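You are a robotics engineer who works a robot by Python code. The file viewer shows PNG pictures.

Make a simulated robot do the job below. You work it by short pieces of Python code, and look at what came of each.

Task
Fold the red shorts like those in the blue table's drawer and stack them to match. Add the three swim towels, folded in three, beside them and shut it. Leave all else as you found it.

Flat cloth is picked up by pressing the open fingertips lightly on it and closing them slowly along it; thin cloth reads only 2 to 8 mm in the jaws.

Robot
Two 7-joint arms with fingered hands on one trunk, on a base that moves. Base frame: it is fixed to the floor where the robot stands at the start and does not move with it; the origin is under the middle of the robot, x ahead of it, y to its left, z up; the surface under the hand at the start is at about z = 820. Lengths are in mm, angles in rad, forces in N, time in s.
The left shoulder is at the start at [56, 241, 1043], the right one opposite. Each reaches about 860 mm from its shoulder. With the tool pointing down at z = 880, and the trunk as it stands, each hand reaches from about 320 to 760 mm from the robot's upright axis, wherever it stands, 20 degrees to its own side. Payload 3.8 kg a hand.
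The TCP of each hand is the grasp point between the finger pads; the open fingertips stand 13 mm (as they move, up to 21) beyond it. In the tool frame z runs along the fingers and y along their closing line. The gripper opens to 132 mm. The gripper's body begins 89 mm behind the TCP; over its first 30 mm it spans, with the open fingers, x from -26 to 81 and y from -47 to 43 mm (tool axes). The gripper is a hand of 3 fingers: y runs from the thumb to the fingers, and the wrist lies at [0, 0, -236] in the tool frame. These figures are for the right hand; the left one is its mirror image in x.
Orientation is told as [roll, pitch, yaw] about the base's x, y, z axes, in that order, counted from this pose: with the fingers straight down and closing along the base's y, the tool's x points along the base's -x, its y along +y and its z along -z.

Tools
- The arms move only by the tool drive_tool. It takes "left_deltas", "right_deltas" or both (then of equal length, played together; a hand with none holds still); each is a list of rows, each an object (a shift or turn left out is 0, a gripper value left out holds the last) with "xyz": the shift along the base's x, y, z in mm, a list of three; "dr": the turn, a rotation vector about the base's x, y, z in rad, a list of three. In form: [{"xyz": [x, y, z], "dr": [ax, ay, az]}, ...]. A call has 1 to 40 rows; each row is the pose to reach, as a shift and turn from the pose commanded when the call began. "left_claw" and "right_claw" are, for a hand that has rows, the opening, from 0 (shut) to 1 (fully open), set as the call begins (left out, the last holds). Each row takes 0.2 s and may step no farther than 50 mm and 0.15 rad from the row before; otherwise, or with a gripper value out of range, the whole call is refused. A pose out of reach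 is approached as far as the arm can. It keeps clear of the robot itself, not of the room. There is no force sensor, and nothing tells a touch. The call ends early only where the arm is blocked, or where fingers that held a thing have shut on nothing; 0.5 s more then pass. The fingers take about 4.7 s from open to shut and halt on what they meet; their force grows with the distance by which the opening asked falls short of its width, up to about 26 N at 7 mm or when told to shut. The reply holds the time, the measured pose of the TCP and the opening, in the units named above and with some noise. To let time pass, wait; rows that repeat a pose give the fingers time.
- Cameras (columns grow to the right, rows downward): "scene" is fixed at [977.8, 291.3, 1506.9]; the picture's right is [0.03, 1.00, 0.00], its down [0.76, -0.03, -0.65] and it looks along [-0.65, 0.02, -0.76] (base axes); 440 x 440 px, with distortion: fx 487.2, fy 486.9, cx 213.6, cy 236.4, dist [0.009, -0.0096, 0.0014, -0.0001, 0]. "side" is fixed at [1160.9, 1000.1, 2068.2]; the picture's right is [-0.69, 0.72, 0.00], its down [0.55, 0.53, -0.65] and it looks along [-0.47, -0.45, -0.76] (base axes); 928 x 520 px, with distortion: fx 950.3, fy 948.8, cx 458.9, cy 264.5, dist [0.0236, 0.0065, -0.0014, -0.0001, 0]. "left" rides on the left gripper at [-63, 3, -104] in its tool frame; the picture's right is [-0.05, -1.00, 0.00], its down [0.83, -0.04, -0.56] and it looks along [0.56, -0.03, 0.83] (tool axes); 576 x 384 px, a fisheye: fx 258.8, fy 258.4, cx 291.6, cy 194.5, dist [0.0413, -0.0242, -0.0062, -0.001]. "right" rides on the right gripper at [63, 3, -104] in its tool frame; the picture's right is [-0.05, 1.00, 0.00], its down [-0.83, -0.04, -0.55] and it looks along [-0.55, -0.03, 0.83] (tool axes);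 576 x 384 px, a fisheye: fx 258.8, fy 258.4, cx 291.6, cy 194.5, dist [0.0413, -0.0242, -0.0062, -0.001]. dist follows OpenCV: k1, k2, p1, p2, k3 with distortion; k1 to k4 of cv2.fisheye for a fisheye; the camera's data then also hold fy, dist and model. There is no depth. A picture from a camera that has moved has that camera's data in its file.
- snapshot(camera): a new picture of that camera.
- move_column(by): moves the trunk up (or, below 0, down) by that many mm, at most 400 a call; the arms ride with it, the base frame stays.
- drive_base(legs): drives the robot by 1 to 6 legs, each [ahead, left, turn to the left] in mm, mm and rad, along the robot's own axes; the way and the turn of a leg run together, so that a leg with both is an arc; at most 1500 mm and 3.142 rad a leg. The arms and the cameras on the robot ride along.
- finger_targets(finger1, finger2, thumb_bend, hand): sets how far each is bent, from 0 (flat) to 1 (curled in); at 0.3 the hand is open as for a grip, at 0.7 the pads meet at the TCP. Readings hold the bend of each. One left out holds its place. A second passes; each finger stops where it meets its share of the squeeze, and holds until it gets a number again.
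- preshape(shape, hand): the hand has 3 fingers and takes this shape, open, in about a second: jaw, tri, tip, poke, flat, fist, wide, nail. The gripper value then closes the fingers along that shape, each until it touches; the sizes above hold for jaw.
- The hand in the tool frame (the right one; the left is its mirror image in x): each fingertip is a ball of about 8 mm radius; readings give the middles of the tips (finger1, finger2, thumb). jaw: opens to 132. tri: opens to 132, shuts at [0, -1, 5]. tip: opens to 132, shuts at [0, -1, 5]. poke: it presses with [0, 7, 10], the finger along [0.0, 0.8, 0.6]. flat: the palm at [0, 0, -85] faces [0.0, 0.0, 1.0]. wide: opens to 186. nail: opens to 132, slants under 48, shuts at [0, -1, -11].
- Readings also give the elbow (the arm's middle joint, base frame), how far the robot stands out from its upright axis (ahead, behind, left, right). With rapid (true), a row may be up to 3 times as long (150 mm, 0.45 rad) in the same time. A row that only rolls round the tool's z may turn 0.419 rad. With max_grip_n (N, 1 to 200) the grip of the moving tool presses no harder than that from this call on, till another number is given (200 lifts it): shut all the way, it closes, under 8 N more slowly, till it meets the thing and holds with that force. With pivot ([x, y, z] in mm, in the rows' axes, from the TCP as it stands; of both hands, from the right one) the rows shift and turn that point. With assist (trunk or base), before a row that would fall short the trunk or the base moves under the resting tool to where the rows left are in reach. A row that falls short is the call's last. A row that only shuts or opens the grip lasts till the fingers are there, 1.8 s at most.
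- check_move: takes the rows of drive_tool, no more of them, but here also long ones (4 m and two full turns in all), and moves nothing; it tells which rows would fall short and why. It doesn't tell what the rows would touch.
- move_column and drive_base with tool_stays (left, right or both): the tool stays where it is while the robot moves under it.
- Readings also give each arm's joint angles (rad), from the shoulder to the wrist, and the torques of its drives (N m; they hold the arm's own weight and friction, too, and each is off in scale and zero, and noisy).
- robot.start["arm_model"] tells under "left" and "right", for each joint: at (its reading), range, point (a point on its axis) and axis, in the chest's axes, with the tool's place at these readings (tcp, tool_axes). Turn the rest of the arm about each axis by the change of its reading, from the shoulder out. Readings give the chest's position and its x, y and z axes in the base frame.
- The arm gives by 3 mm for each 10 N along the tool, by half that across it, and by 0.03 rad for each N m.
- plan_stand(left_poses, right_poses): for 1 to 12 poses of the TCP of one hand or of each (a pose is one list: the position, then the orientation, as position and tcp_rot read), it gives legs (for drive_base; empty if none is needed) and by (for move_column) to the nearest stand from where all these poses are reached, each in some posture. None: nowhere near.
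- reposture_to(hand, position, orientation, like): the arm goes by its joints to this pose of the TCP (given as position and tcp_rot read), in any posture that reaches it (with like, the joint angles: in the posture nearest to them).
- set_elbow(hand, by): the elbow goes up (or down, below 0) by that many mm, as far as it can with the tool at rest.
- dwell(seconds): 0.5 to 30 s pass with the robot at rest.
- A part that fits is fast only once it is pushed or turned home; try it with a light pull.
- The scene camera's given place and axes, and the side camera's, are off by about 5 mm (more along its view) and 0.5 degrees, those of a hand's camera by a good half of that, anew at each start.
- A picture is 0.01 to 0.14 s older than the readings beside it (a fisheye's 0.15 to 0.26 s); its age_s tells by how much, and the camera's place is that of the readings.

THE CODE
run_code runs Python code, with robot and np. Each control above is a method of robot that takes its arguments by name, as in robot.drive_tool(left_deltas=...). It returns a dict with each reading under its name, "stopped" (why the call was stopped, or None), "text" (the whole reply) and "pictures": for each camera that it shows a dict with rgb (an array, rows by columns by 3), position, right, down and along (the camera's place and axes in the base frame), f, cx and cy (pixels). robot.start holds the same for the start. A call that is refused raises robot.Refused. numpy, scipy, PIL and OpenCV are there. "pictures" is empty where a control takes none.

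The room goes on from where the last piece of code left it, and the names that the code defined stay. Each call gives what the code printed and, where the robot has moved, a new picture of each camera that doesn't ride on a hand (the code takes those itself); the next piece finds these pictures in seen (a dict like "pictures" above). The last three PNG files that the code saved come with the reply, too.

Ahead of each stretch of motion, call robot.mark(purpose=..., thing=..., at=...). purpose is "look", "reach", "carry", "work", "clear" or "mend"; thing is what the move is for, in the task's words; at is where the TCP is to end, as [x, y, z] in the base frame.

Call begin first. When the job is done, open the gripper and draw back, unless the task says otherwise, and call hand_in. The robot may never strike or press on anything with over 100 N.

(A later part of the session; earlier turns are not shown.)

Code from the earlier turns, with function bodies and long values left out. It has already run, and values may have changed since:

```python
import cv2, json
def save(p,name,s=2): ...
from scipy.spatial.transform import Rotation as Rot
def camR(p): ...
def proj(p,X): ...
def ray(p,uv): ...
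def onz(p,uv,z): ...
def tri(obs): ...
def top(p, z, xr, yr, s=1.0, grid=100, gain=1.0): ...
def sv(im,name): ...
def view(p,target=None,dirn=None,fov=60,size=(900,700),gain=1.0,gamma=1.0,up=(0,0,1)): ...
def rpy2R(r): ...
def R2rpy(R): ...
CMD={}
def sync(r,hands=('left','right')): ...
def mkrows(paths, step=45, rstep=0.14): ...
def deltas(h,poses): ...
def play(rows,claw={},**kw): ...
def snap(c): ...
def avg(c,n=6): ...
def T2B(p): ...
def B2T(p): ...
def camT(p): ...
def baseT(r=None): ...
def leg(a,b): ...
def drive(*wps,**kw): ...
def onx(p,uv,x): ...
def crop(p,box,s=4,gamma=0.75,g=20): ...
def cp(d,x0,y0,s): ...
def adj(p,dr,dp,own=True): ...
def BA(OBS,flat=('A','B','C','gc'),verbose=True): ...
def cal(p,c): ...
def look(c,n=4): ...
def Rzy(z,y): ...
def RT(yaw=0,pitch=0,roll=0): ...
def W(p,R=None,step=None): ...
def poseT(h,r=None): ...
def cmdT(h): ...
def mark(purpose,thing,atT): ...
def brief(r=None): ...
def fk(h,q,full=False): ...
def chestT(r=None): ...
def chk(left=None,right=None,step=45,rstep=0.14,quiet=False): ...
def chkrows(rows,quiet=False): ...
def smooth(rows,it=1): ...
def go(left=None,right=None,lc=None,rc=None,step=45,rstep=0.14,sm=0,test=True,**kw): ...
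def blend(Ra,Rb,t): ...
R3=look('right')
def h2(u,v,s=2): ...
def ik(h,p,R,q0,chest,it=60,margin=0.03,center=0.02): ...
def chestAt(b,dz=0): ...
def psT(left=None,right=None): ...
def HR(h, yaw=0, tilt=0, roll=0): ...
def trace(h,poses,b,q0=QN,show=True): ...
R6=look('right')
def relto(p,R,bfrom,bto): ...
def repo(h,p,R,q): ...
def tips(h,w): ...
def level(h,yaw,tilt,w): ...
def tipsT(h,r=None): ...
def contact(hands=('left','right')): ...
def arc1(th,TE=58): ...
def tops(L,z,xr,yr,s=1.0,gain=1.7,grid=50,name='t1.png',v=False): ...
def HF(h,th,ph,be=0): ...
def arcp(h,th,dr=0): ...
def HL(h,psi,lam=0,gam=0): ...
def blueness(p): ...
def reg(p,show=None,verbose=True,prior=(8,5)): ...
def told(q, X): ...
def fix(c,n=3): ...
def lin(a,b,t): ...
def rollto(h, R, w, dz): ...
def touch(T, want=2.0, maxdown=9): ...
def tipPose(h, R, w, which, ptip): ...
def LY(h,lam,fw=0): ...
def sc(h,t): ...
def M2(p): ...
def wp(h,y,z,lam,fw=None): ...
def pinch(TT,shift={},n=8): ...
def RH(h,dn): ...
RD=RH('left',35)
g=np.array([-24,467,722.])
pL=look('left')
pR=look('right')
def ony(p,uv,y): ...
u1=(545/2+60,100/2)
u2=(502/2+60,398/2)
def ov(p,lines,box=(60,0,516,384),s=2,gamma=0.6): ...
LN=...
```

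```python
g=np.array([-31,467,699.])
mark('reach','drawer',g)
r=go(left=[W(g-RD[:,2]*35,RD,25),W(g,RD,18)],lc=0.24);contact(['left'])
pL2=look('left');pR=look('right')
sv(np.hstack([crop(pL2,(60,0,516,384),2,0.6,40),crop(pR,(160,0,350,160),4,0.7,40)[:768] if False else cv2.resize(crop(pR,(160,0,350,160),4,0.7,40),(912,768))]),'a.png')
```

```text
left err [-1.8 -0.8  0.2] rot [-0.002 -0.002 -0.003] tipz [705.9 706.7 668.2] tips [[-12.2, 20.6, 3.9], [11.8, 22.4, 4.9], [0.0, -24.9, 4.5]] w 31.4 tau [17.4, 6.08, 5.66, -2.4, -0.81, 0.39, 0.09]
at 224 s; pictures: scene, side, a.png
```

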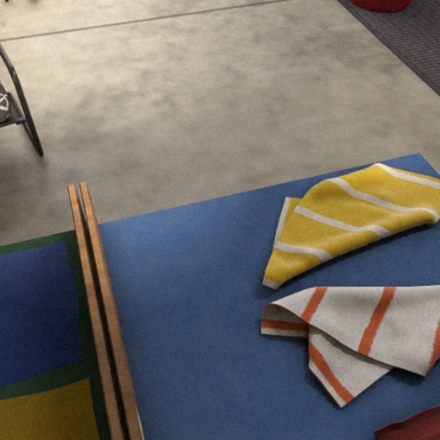

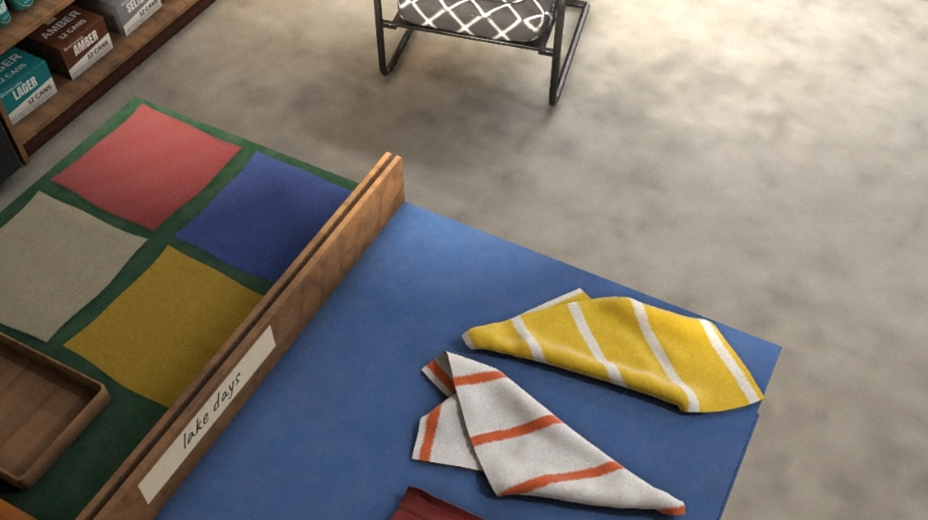

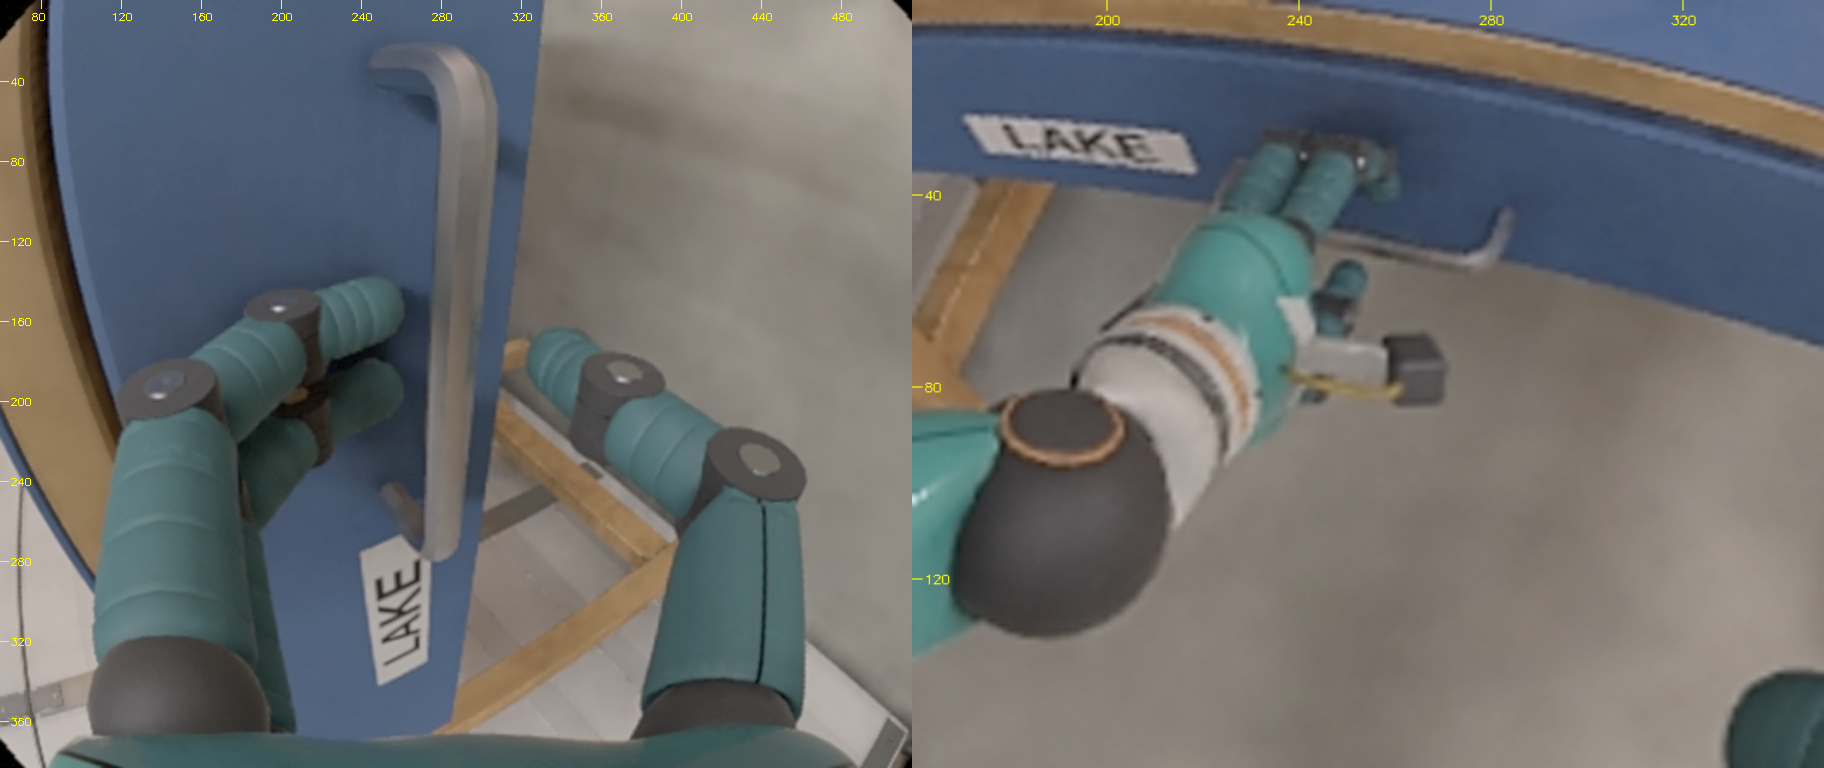

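```python
print(tri([(pL,(540/2+60,82/2)),(pL2,(462/2+60,75/2))]),tri([(pL,(497/2+60,402/2)),(pL2,(440/2+60,548/2))]),tri([(pL,(480/2+60,72/2)),(pL2,(373/2+60,68/2))]))
mark('work','drawer',[-380,467,699])
g=np.array([-32,467,699.])
play({'left':[W(g,RD)]*6},{'left':0});contact(['left'])
r=go(left=[W(g-[20,0,0],RD,10),W(g-[230,0,0],RD,30)]);contact(['left'])
pL=look('left');pR=look('right')
sv(np.hstack([crop(pL,(60,0,516,384),2,0.6,40),crop(pR,(60,0,516,384),2,0.7,40)]),'a.png')
```

```text
(array([-42.64474074, 401.89552944, 707.36452948]), [0.3831888038436168, 0.38318880384360726]) (array([-45.22645244, 514.15122939, 711.98700925]), [2.3421328882151364, 2.342132888214987]) (array([-22.93660404, 400.36345213, 714.6718748 ]), [0.08638568164667083, 0.08638568164658039])
left err [ 0.3 -0.1 -0.1] rot [-0.    -0.    -0.002] tipz [691.8 691.1 685.6] tips [[-12.1, 3.4, 3.3], [12.2, 2.8, 3.6], [0.3, -4.5, 2.9]] w 0.0 tau [17.34, 5.28, 5.04, -1.17, -0.51, 0.17, 0.02]
left err [ 7.7  2.6 -0.5] rot [0.009 0.002 0.016] tipz [690.7 691.4 692.5] tips [[-12.3, 3.8, 4.9], [11.4, 4.6, 5.1], [-0.4, 2.0, -0.7]] w 0.0 tau [12.51, -1.01, 6.0, 5.24, -1.18, -0.56, 0.03]
at 228 s; pictures: scene, side, a.png
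```

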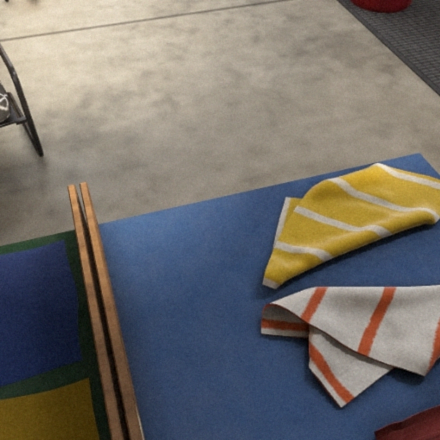

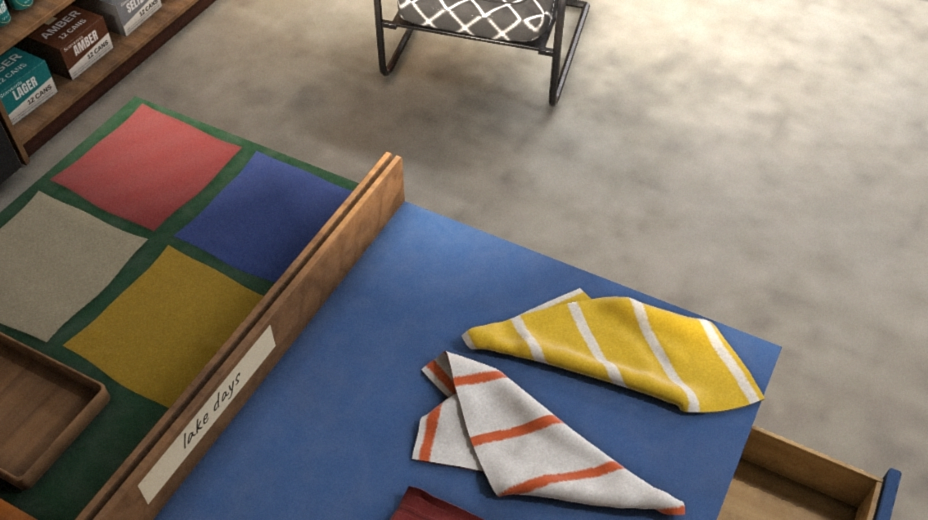

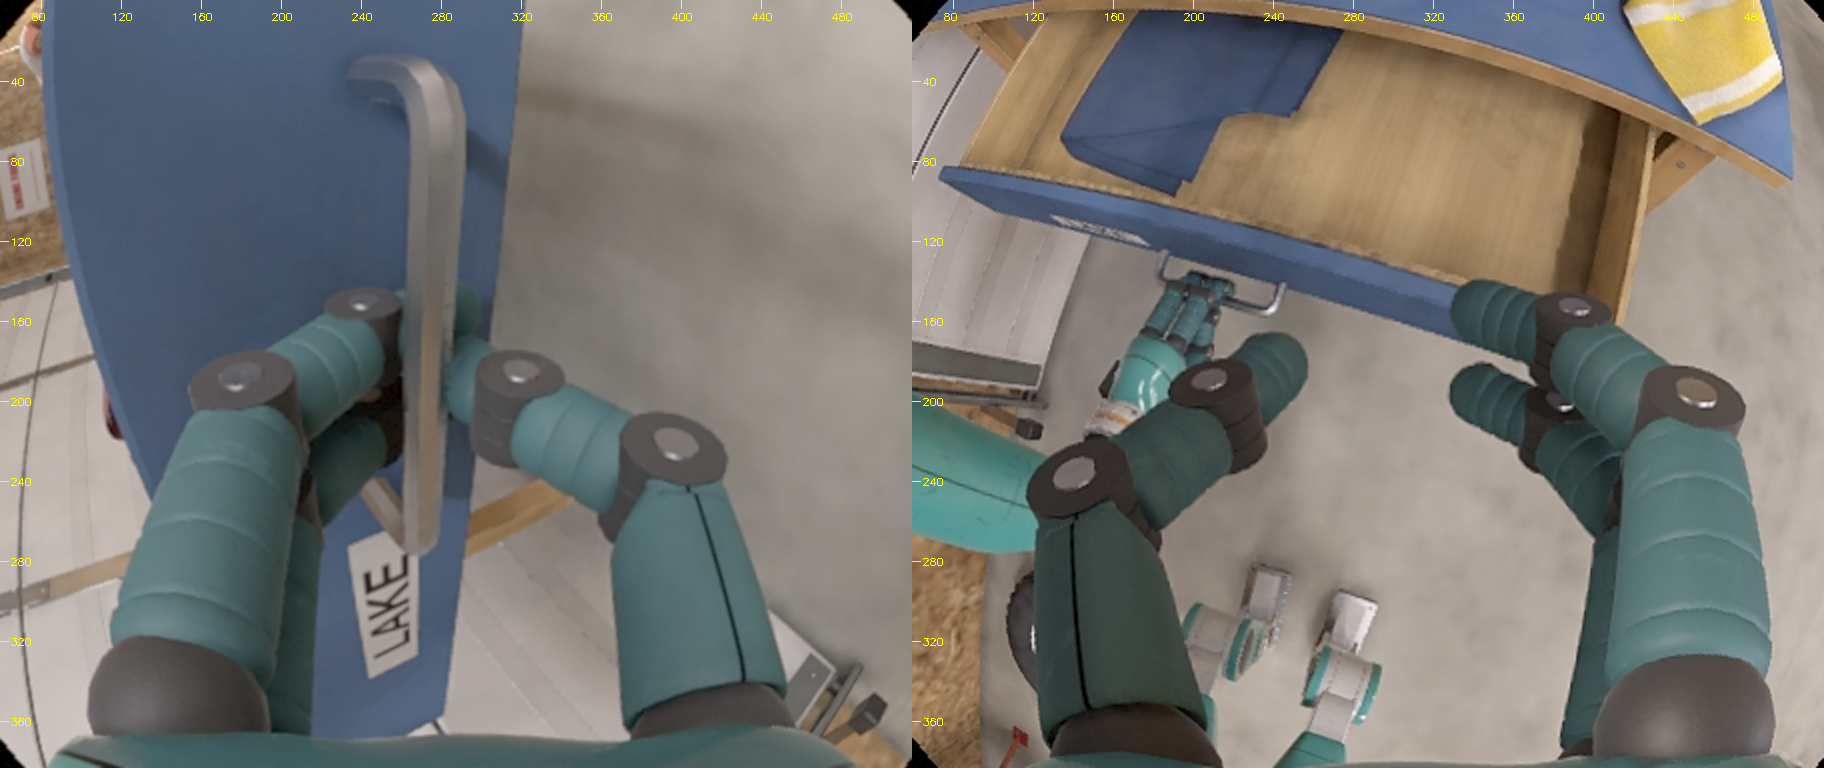

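```python
x=cmdT('left')[0][0]
print(chk(left=[W([-421,467,699],RD)],step=10))
for k in range(8):
    x-=20
    w=[W([x,467,699],RD,20)]
    if not chk(left=w,quiet=True): print('reach');break
    r=go(left=w,test=False);e=poseT('left')[0]-cmdT('left')[0]
    print(round(x),e.round(1),r['left_joint torques'],r['left_fingertips'][0],r['stopped'])
    if e[0]>11 or r['stopped']: break
pL=look('left');pR=look('right')
sv(np.hstack([crop(pL,(60,0,516,384),2,0.6,40),crop(pR,(60,0,516,384),2,0.7,40)]),'a.png')
```

```text
16 rows: every row is in reach
True
-282 [ 7.9  2.4 -0.2] [11.76, -1.32, 5.93, 5.82, -1.25, -0.67, 0.04] [-12.3, 3.8, 4.9] None
-302 [ 7.2  2.4 -0.1] [11.41, -1.19, 5.21, 5.94, -1.07, -0.62, 0.03] [-12.3, 3.8, 4.9] None
-322 [ 7.9  2.2 -0.1] [10.04, -1.39, 4.67, 7.02, -1.02, -1.01, 0.03] [-12.3, 3.8, 4.9] None
-342 [8.  2.4 0.1] [9.65, -1.22, 4.37, 7.13, -0.84, -1.04, 0.05] [-12.3, 3.8, 4.9] None
-362 [8.4 2.3 0.3] [8.91, -1.14, 4.51, 7.26, -0.83, -0.9, 0.03] [-12.3, 3.8, 4.9] None
-382 [7.6 2.3 0.5] [8.39, -0.94, 4.01, 7.19, -0.75, -0.88, 0.04] [-12.3, 3.8, 4.9] None
-402 [7.4 2.5 0.3] [7.82, -1.01, 3.97, 7.06, -0.61, -0.98, 0.06] [-12.3, 3.8, 4.9] None
!! off left 23.4
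time_s: 233.3
left_position: [508.9, 1280.2, 698.2]
left_tcp_rot: [0.97, -0.004, -2.861]
left_width: 0.0
left_shape: jaw
left_bend: [0.7, 0.69, 0.73]
left_fingertips: [[-11.9, 8.3, 6.8], [11.6, 8.9, 7.0], [0.0, 5.3, -0.8]]
left_joint angles: [2.171, 0.386, -2.531, 2.452, -2.841, 1.815, -0.161]
left_joint torques: [0.34, -5.72, 4.86, 17.95, -0.2, -4.22, -0.04]
left_elbow: [564.1, 1294.0, 1047.9]
right_position: [364.2, 1132.9, 1037.8]
right_tcp_rot: [0.0, 0.66, 2.195]
right_width: 35.0
right_shape: jaw
right_bend: [0.6, 0.6, 0.59]
right_fingertips: [[11.8, 25.2, 4.8], [-12.1, 25.0, 5.1], [0.8, 
-422 [0. 0. 0.] [0.34, -5.72, 4.86, 17.95, -0.2, -4.22, -0.04] [-11.9, 8.3, 6.8] None
at 233 s; pictures: scene, side, a.png
```

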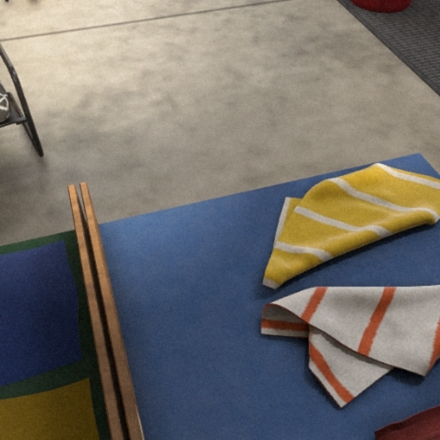

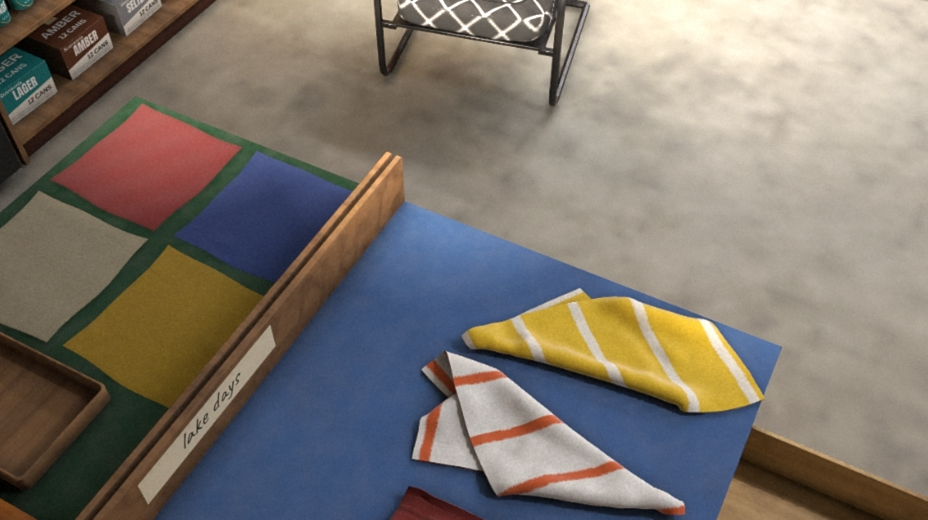

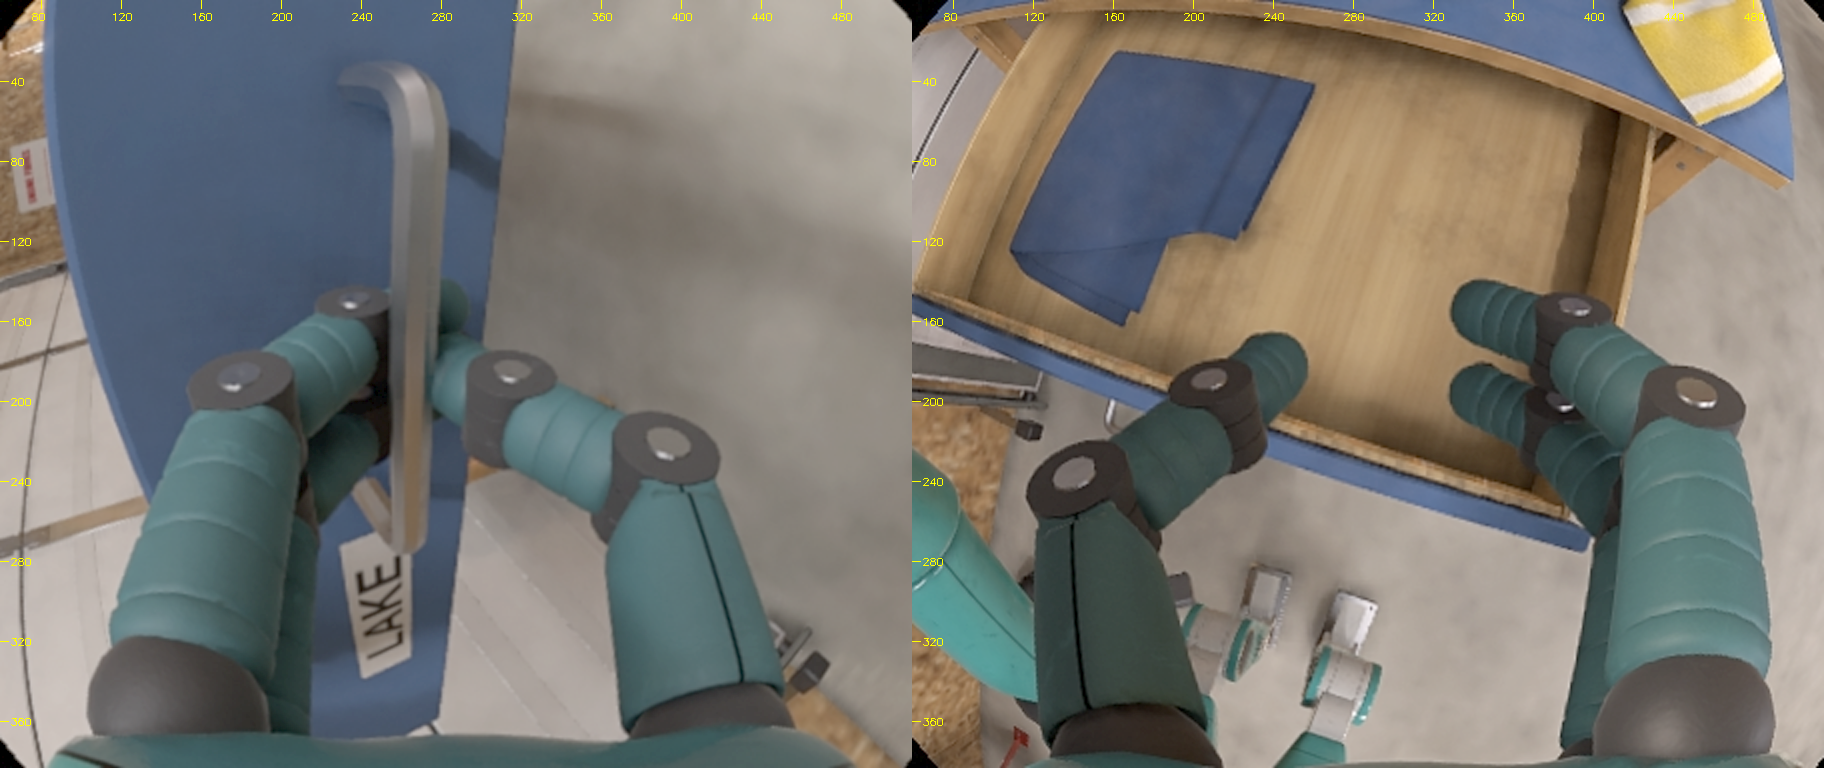

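```python
CMD['left']=W([-422,467,699],RD)
mark('clear','drawer',[-450,467,760])
r=play({'left':[W([-408,467,699],RD),W([-398,467,699],RD)]});contact(['left']);print(poseT('left')[0])
print(r['text'][-700:])
```

```text
left err [3.7 1.8 0. ] rot [ 0.    -0.     0.003] tipz [691.5 691.9 695.3] tips [[-11.9, 4.0, 4.9], [11.7, 4.5, 4.8], [-0.4, 4.2, -1.5]] w 0.0 tau [10.08, 0.5, 3.33, 4.73, -0.67, 0.06, -0.02]
[-394.27431483  468.8360148   699.        ]
, 1136.7, 1039.3]
right_tcp_rot: [0.002, 0.663, 2.198]
right_width: 35.0
right_shape: jaw
right_bend: [0.6, 0.6, 0.59]
right_fingertips: [[11.8, 25.2, 4.8], [-12.1, 25.0, 5.1], [0.8, -25.4, 4.2]]
right_joint angles: [2.11, 0.986, -0.86, 2.091, -1.805, 1.703, -0.389]
right_joint torques: [10.66, 2.8, 7.55, -0.82, -0.62, -0.25, -0.03]
right_elbow: [12.1, 1174.0, 1115.1]
left joints allow a turn about the tool's z of: [2.793, -3.142]
trunk travel left (down, up): [-341.0, 140.0]
robot x, y, heading: [264.7, 1644.8, -1.292]
stands out: [540.0, 280.0, 300.0, 440.0]
chest position: [275.0, 1595.6, 1041.0]
chest axes: [[0.2366, -0.8351, -0.4966], [0.9621, 0.2727, -0.0002], [0.1356, -0.4777, 0.868]]
at 234 s; pictures: scene, side
```

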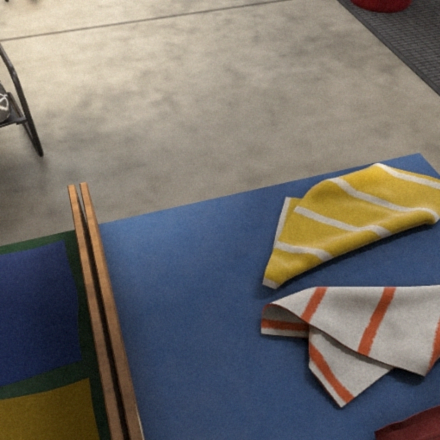

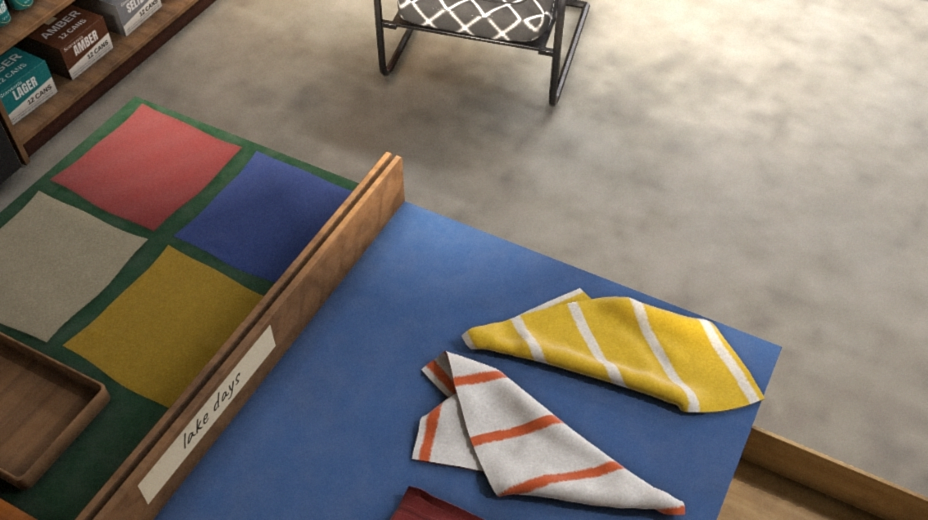

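```python
g=np.array([-398,467,699.])
mark('clear','drawer',[-330,560,1000])
Lw=[W(g-RD[:,2]*38+[0,10,0],RH('left',42),20),W([-440,500,830],blend(RH('left',60),HR('left',0,15),0.45)),W([-330,540,1000],HR('left',0,25))]
Rw=[W([-300,290,1040]),W([-300,290,1030]),W([-320,300,1010],HR('right',15,30))]
if chk(left=Lw,right=Rw):
    play({'left':[W(g,RD)]*5},{'left':0.24})
    r=go(left=Lw,right=Rw);brief()
    pL=look('left');pR=look('right');qL=reg(pL);qR=reg(pR);D1L,D1R=pL,pR
    sv(np.hstack([crop(pL,(60,0,516,384),2,0.7,40),crop(pR,(60,0,516,384),2,0.7,40)]),'a.png')
```

```text
15 rows: left hand would fall short: row 1, 2, 3, 4, 5, 6, 7, 8, 9, 10, 11, 12, 13, 14, 15 (row 1: joint 3, 4 at its end (1 is at the shoulder); short by 3.0 mm and 0.0 rad; another posture of the arm reaches the last pose)
at 234 s; pictures: scene, side
```

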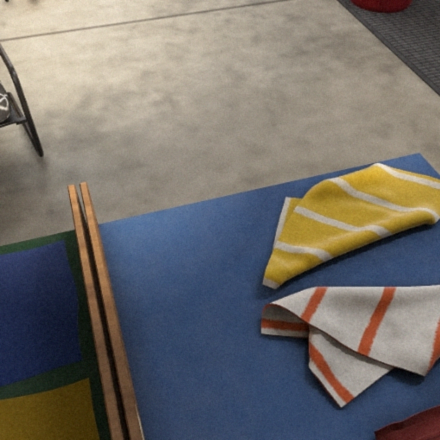

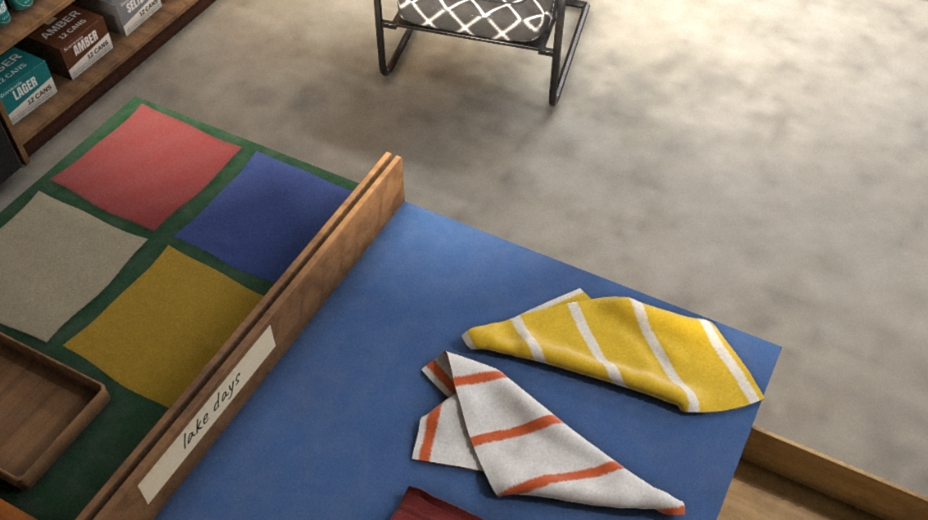

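```python
Rz=lambda d:Rot.from_euler('z',d,degrees=True).as_matrix()
cands={}
for yw in (12,20):
  for dn in (35,45,55):
    R1=Rz(yw)@RH('left',dn)
    Lw=[W(g-RD[:,2]*36,R1,20),W([-438,470,770],Rz(yw)@blend(RH('left',70),HR('left',0,15),0.3)),W([-425,480,860],blend(RH('left',80),HR('left',0,10),0.7)),W([-330,520,1000],HR('left',0,20))]
    print(yw,dn,end=' ');cands[yw,dn]=Lw;chk(left=Lw)
```

```text
12 35 16 rows: left hand would fall short: row 4, 5, 6, 7, 8, 9, 10, 11, 12, 13, 14, 15, 16 (row 4: joint 3, 4 at its end (1 is at the shoulder); short by 5.0 mm and 0.07 rad; another posture of the arm reaches the last pose)
12 45 15 rows: left hand would fall short: row 3, 4, 5, 6, 7 (row 3: joint 3, 4 at its end (1 is at the shoulder); short by 7.0 mm and 0.07 rad; another posture of the arm reaches the last pose)
12 55 15 rows: left hand would fall short: row 5, 6 (row 5: joint 3, 4 at its end (1 is at the shoulder); short by 8.0 mm and 0.07 rad; another posture of the arm reaches the last pose)
20 35 16 rows: every row is in reach
20 45 15 rows: every row is in reach
20 55 15 rows: every row is in reach
at 234 s; pictures: scene, side
```

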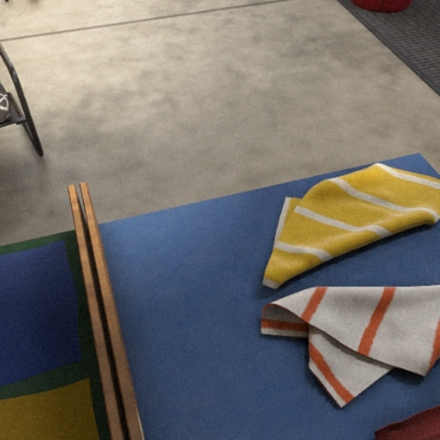

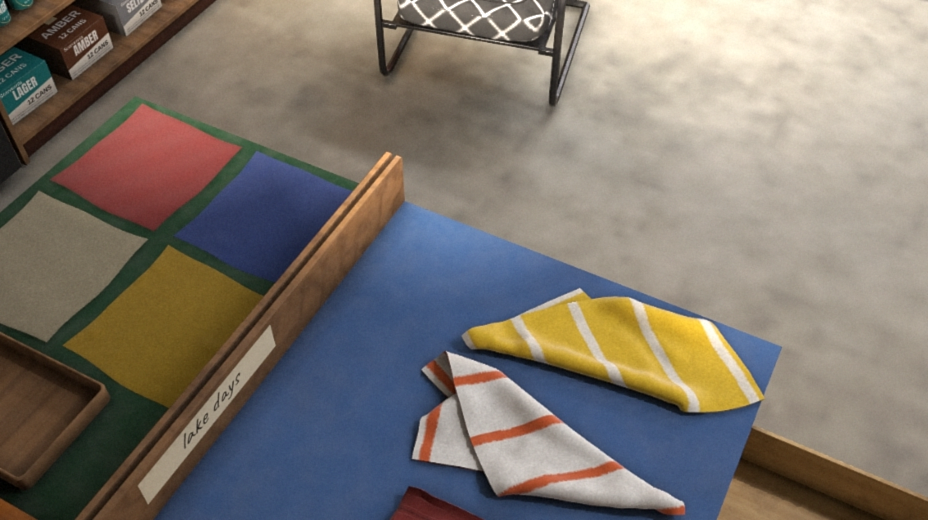

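```python
mark('clear','drawer',[-330,520,1000])
Lw=cands[20,35];Lw[0]=W(g-RD[:,2]*40,Rz(20)@RH('left',35),20)
Rw=[W([-300,290,1040]),W([-300,280,1035]),W([-290,270,1030]),W([-280,260,1020],HR('right',15,30))]
if chk(left=Lw,right=Rw):
    play({'left':[W(g,RD)]*5},{'left':0.25})
    r=go(left=Lw,right=Rw);brief()
    pL=look('left');pR=look('right');qL=reg(pL);qR=reg(pR);D1L,D1R=pL,pR
    sv(np.hstack([crop(pL,(60,0,516,384),2,0.7,40),crop(pR,(60,0,516,384),2,0.7,40)]),'a.png')
```

```text
16 rows: every row is in reach
t 239.9 stopped None baseT [-8.15459e+02  3.32932e+02  5.00000e-03] trunk [-341.0, 140.0] out [560.0, 280.0, 530.0, 440.0]
left [-329.3  520.3  999.9] z [ 0.34  0.   -0.94] y [-0.  1.  0.] w 33.5 bend [0.6, 0.6, 0.6] q [2.595, 1.436, -1.599, 2.122, -1.367, 1.461, -0.354] elb [-542.  788. 1203.]
right [-280.1  260.2 1019.9] z [ 0.48  0.13 -0.87] y [ 0.26 -0.97 -0.  ] w 35.0 bend [0.6, 0.6, 0.59] q [2.084, 1.005, -0.883, 1.972, -1.738, 1.74, -0.436] elb [-433.  -45. 1109.]
reg: too few
reg n 11 rms 0.01 rot [ 0.9 -0.7  0.4] shift [-0.5 -0.9  0.3]
at 240 s; pictures: scene, side, a.png
```

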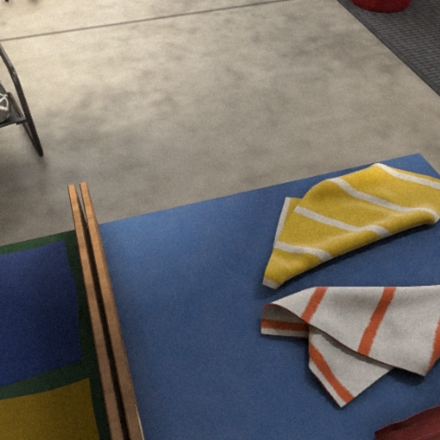

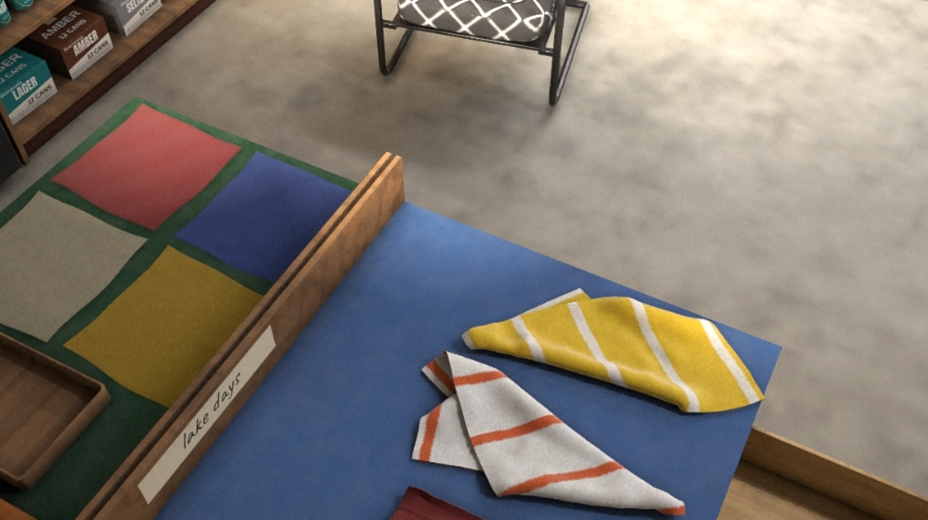

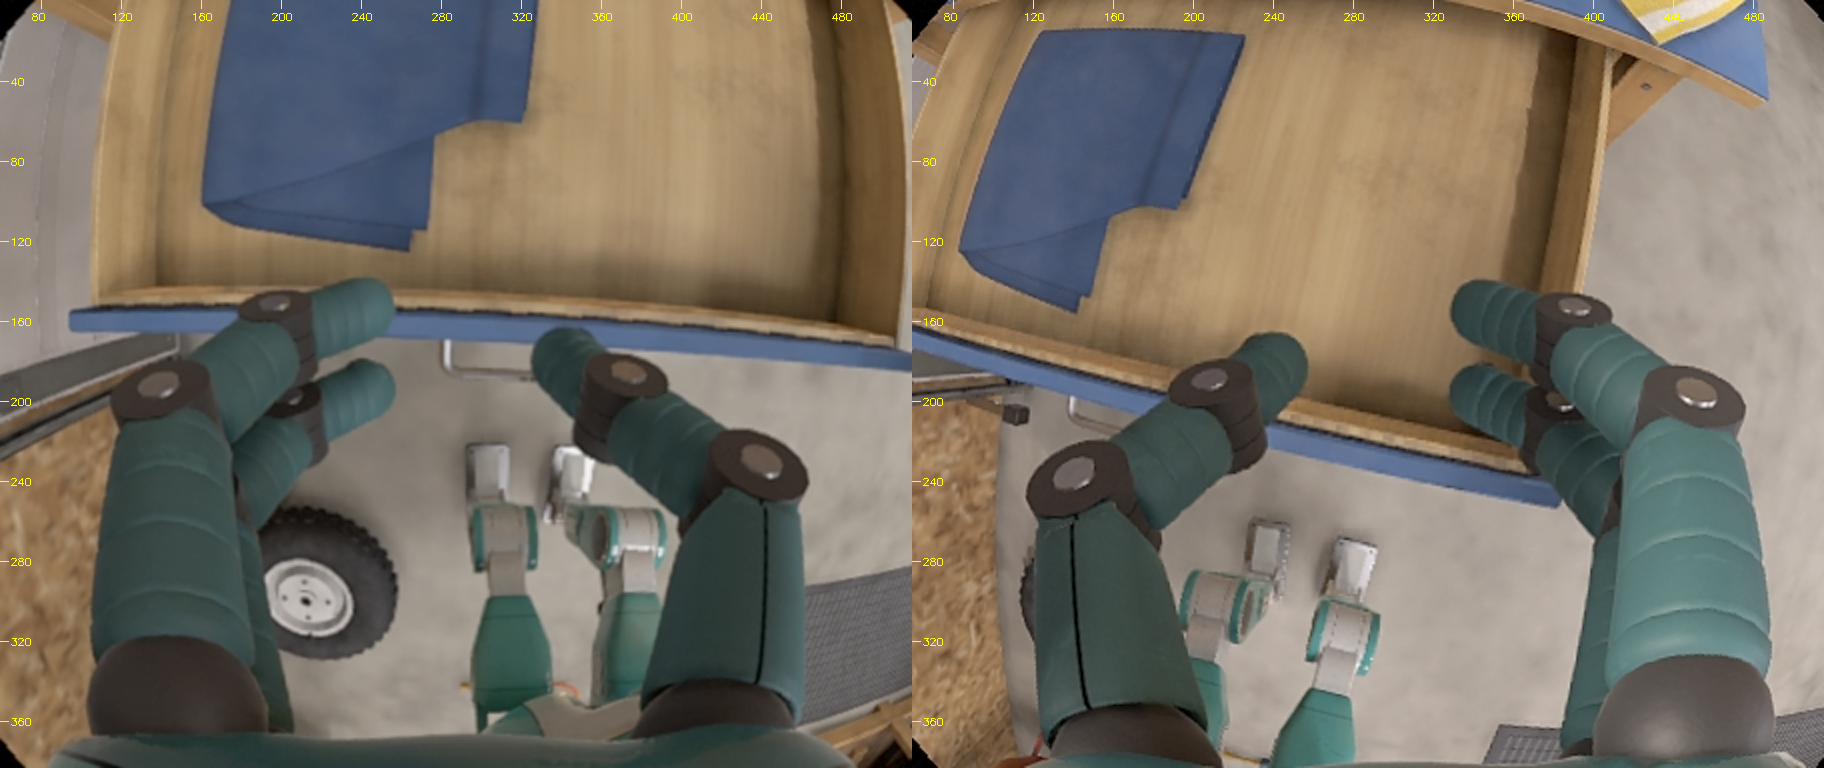

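```python
cl=lambda x,y:(x/2+60,y/2);cr=lambda x,y:((x-912)/2+60,y/2)
for nm,u1,u2 in (('fold front',(202,203),(959,250)),('low hem',(409,251),(1076,313)),('up hem',(427,229),(1089,297)),('waist front',(523,122),(1178,209)),('notch',(434,135),(1111,216)),('knee top',(505,512),(1215,575)),('thigh low end',(504,597),(1207,660)),('r thigh low end',(628,595),(1332,690))):
    X,e=tri([(pL,cl(*u1)),(pR,cr(*u2))]);print(nm,X.round(),np.round(e[0],1),'L@695',onz(pL,cl(*u1),690).round()[0,:2],'R@',onz(pR,cr(*u2),698).round()[0,:2])
print('back',onz(pR,cr(1042,32),698).round(),onz(pR,cr(1244,36),698).round())
print('front top outer',onz(pL,cl(200,332),782).round(),onz(pL,cl(750,350),782).round(),onz(pR,cr(1400,462),790).round())
print('wheel',[onz(pL,cl(*u),90).round() for u in ((310,507),(397,590),(305,600))])
```

```text
fold front [-257.  728.  720.] 0.9 L@695 [-254.  744.] R@ [-255.  753.]
low hem [-297.  555.  707.] 0.3 L@695 [-297.  557.] R@ [-297.  561.]
up hem [-279.  542.  710.] 0.0 L@695 [-278.  543.] R@ [-279.  550.]
waist front [-186.  470.  709.] 0.7 L@695 [-182.  468.] R@ [-183.  476.]
notch [-201.  540.  707.] 0.9 L@695 [-198.  541.] R@ [-199.  546.]
knee top [-633.  431.  477.] 4.3 L@695 [-528.  461.] R@ [-510.  373.]
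thigh low end [-770.  423.  492.] 2.5 L@695 [-627.  453.] R@ [-611.  370.]
r thigh low end [-765.  232.  495.] 4.7 L@695 [-627.  321.] R@ [-607.  240.]
back [[ 20. 739. 698.]] [[  6. 465. 698.]]
front top outer [[-357.  697.  782.]] [[-350.  297.  782.]] [[-344.  235.  790.]]
wheel [array([[-848.,  817.,   90.]]), array([[-1060.,   618.,    90.]]), array([[-1114.,   849.,    90.]])]
at 240 s; pictures: none, as the robot has not moved
```

```python
mark('reach','red shorts',[120,720,900])
drive((-575,560,0));brief()
pL=look('left');pR=look('right');D2L,D2R=pL,pR
sv(np.hstack([crop(pL,(60,0,516,384),2,0.7,40),crop(pR,(60,0,516,384),2,0.7,40)]),'a.png')
tops([pL,pR],700,(-380,60),(420,840),s=1.8,gain=1.5)
```

```text
legs [[241.0, 226.5, -0.0048]]
stopped None baseT [-5.71988e+02  5.53896e+02 -5.00000e-03]
t 242.6 stopped None baseT [-5.71988e+02  5.53896e+02 -5.00000e-03] trunk [-342.0, 139.0] out [560.0, 280.0, 530.0, 440.0]
left [ -86.7  742.3 1000.4] z [ 0.34 -0.   -0.94] y [0.01 1.   0.  ] w 33.5 bend [0.6, 0.6, 0.6] q [2.597, 1.438, -1.6, 2.124, -1.365, 1.461, -0.354] elb [-297. 1012. 1203.]
right [ -38.9  482.  1020.3] z [ 0.49  0.13 -0.86] y [ 0.25 -0.97 -0.  ] w 35.0 bend [0.6, 0.6, 0.59] q [2.084, 1.005, -0.883, 1.972, -1.738, 1.74, -0.436] elb [-192.  179. 1109.]
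at 243 s; pictures: scene, side, a.png, t1.png
```

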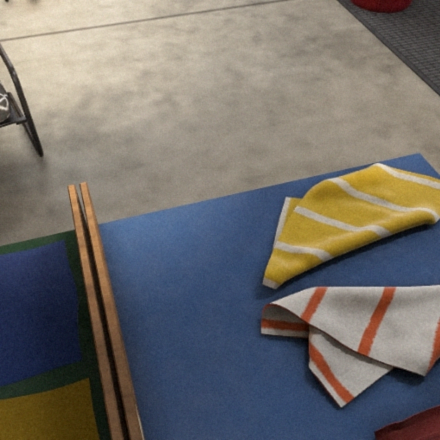

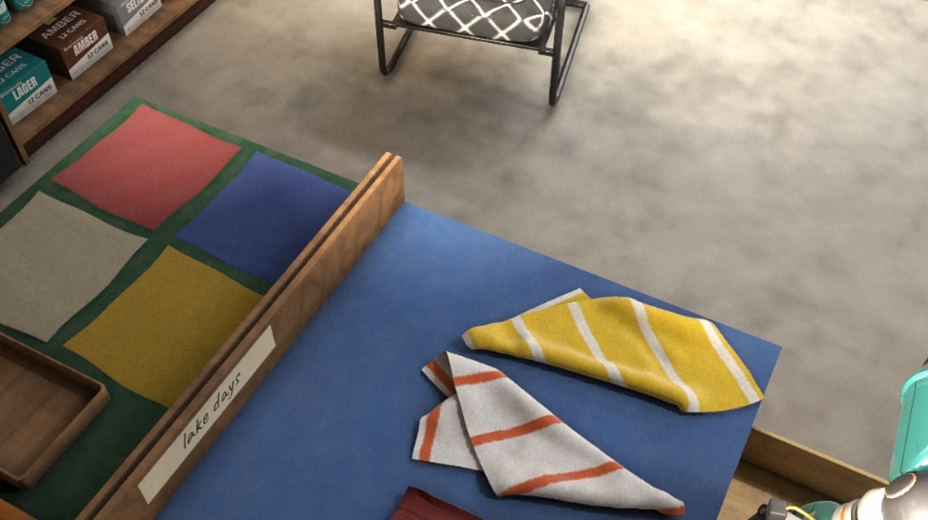

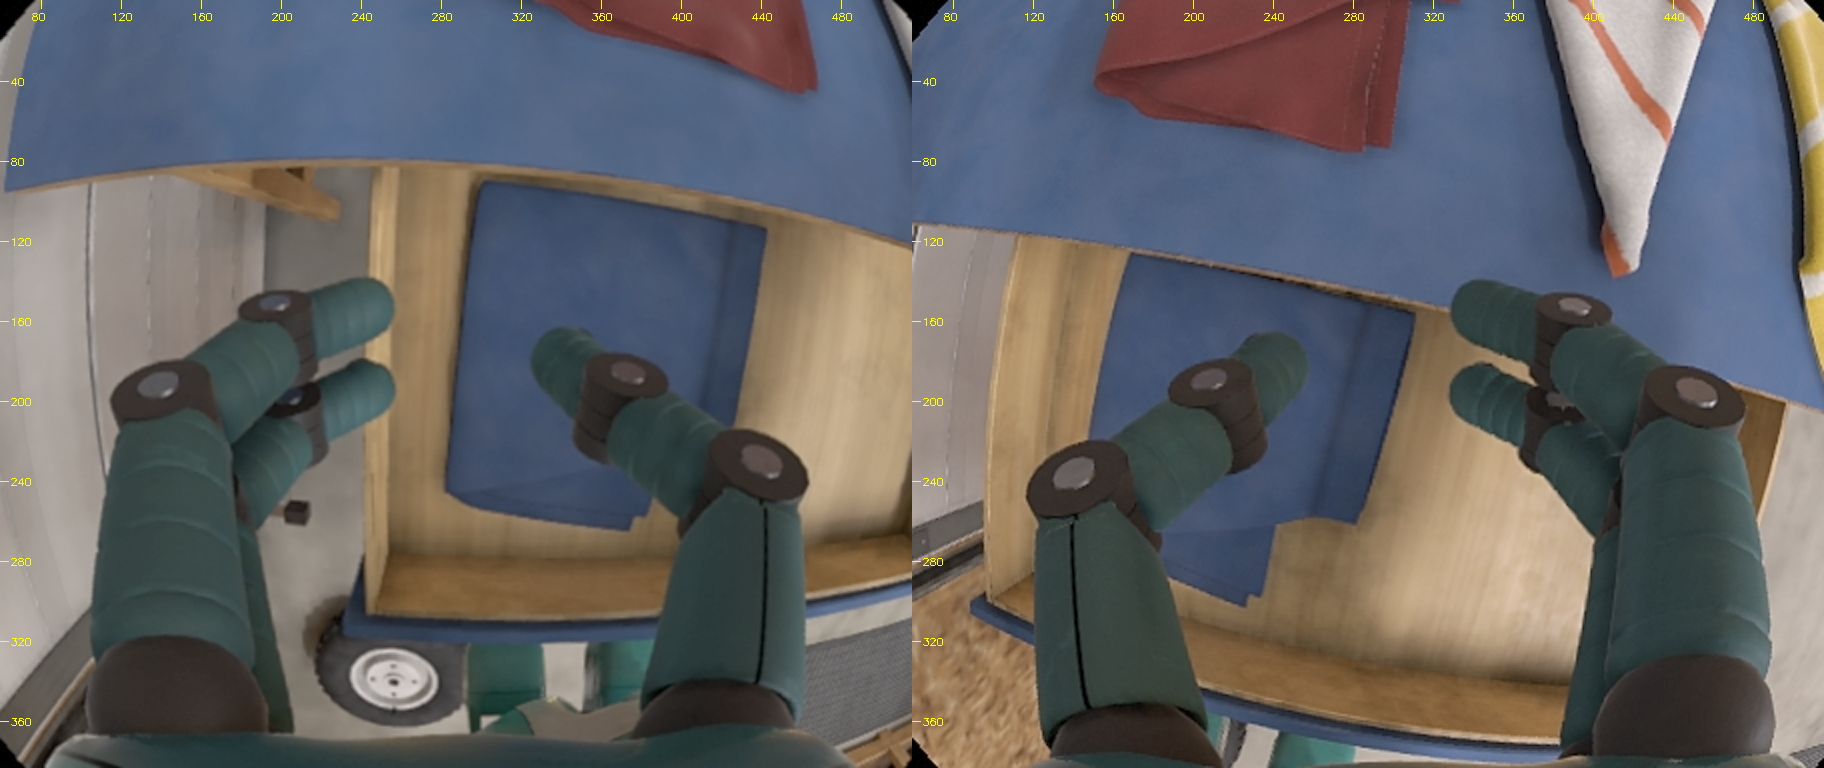

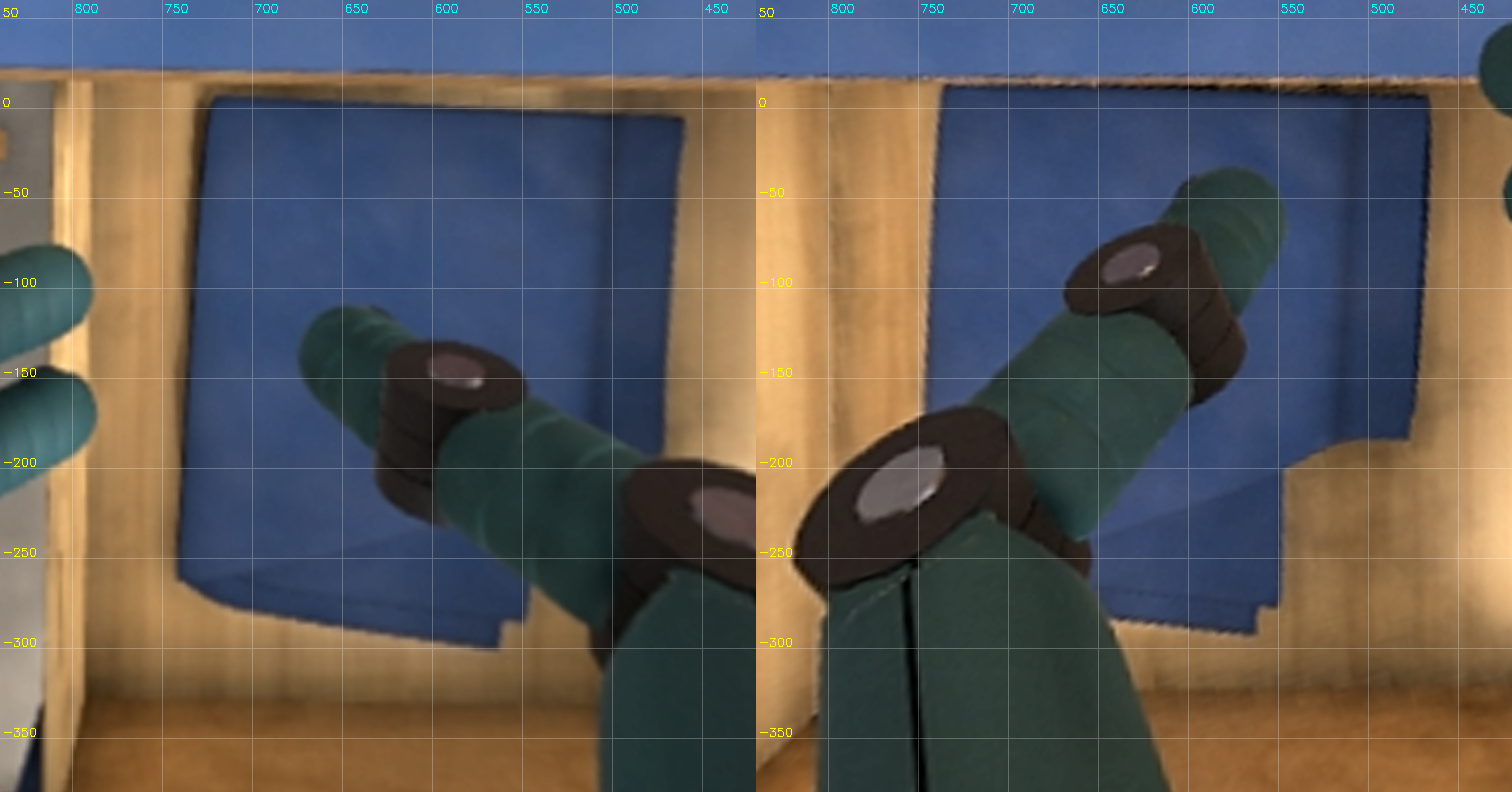

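```python
for nm,u1,u2 in (('fold front',(202,203),(446,491)),('low hem',(409,251),(630,530)),('floor corner',(155,288),(385,556))):
    X,e=tri([(D1L,cl(*u1)),(D2L,cl(*u2))]);print('L',nm,X.round(),np.round(e[0],1))
for nm,u1,u2 in (('low hem',(1076,313),(1246,607)),('up hem',(1089,297),(1261,594)),('waist front',(1178,209),(1356,524)),('notch',(1111,216),(1277,525)),('waist back',(1244,36),(1414,314)),('fold back',(1042,32),(1131,253))):
    X,e=tri([(D1R,cr(*u1)),(D2R,cr(*u2))]);print('R',nm,X.round(),np.round(e[0],1))
print('red hem up', onz(D2L,cl(805,93),818).round(),onz(D2R,cr(1361,151),828).round(),'low',onz(D2L,cl(817,89),816).round(),onz(D2R,cr(1390,147),826).round())
print('edge L',onz(D2L,cl(400,160),815).round(),onz(D2L,cl(750,197),815).round(),'R',onz(D2R,cr(1130,248),824).round(),onz(D2R,cr(1430,304),824).round())
print('wall top L',onz(D2L,cl(372,612),780).round(),onz(D2L,cl(376,168),780).round())
```

```text
L fold front [-258.  738.  704.] 2.4
L low hem [-299.  558.  698.] 3.4
L floor corner [-332.  793.  696.] 4.2
R low hem [-297.  563.  694.] 0.9
R up hem [-278.  551.  694.] 1.3
R waist front [-184.  476.  699.] 0.6
R notch [-200.  545.  702.] 1.0
R waist back [  6. 466. 697.] 0.7
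R fold back [ 12. 727. 710.] 1.5
red hem up [[ 83. 505. 818.]] [[ 88. 524. 828.]] low [[ 90. 491. 816.]] [[ 95. 507. 826.]]
edge L [[ -3. 776. 815.]] [[ -3. 551. 815.]] R [[  1. 664. 824.]] [[  2. 462. 824.]]
wall top L [[-339.  797.  780.]] [[ -1. 795. 780.]]
at 243 s; pictures: none, as the robot has not moved
```

```python
RL,zl=rollto('left',HR('left',3,17),55,-8);RR,zr=rollto('right',HR('right',8,22),48,-3)
print(RL[:,2],zl,RR[:,2],zr)
gl=np.array([135,712,815-zl.min()]);gr=np.array([120,530,825-zr.min()])
mark('reach','red shorts',gl)
Lw=[W(gl+[-25,0,75],RL)];Rw=[W(gr+[-25,0,75],RR)]
if chk(left=Lw+[W(gl,RL)],right=Rw+[W(gr,RR)]):
    r=go(left=Lw,right=Rw,lc=55/132,rc=48/132);brief()
    pL=look('left');pR=look('right')
    sv(np.hstack([crop(pL,(60,0,516,384),2,0.6,40),crop(pR,(60,0,516,384),2,0.6,40)]),'a.png')
    sv(np.hstack([top(pL,820,(40,240),(600,800),3.5,grid=20,gain=1.9),top(pR,828,(40,240),(440,640),3.5,grid=20,gain=1.9)]),'t1.png')
```

```text
[ 0.29430068 -0.03673408 -0.95500666] [-10.98502896 -18.00194987 -10.00194987] [ 0.37633164  0.01167831 -0.92641142] [ -6.96377162 -15.95432986 -12.95432986]
7 rows: every row is in reach
t 244.1 stopped None baseT [-5.71714e+02  5.54130e+02 -5.00000e-03] trunk [-342.0, 139.0] out [730.0, 280.0, 440.0, 340.0]
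left [110.1 711.9 907.6] z [ 0.29 -0.04 -0.96] y [-0.03  1.   -0.05] w 54.6 bend [0.54, 0.53, 0.53] q [2.29, 0.993, -1.641, 1.311, -1.422, 1.267, -0.719] elb [-190.  909. 1145.]
right [ 95.6 530.3 916.2] z [ 0.38  0.01 -0.93] y [ 0.13 -0.99  0.04] w 48.4 bend [0.56, 0.56, 0.55] q [2.063, 0.644, -1.091, 1.274, -1.923, 1.593, -0.665] elb [-156.  286. 1070.]
at 244 s; pictures: scene, side, a.png, t1.png
```

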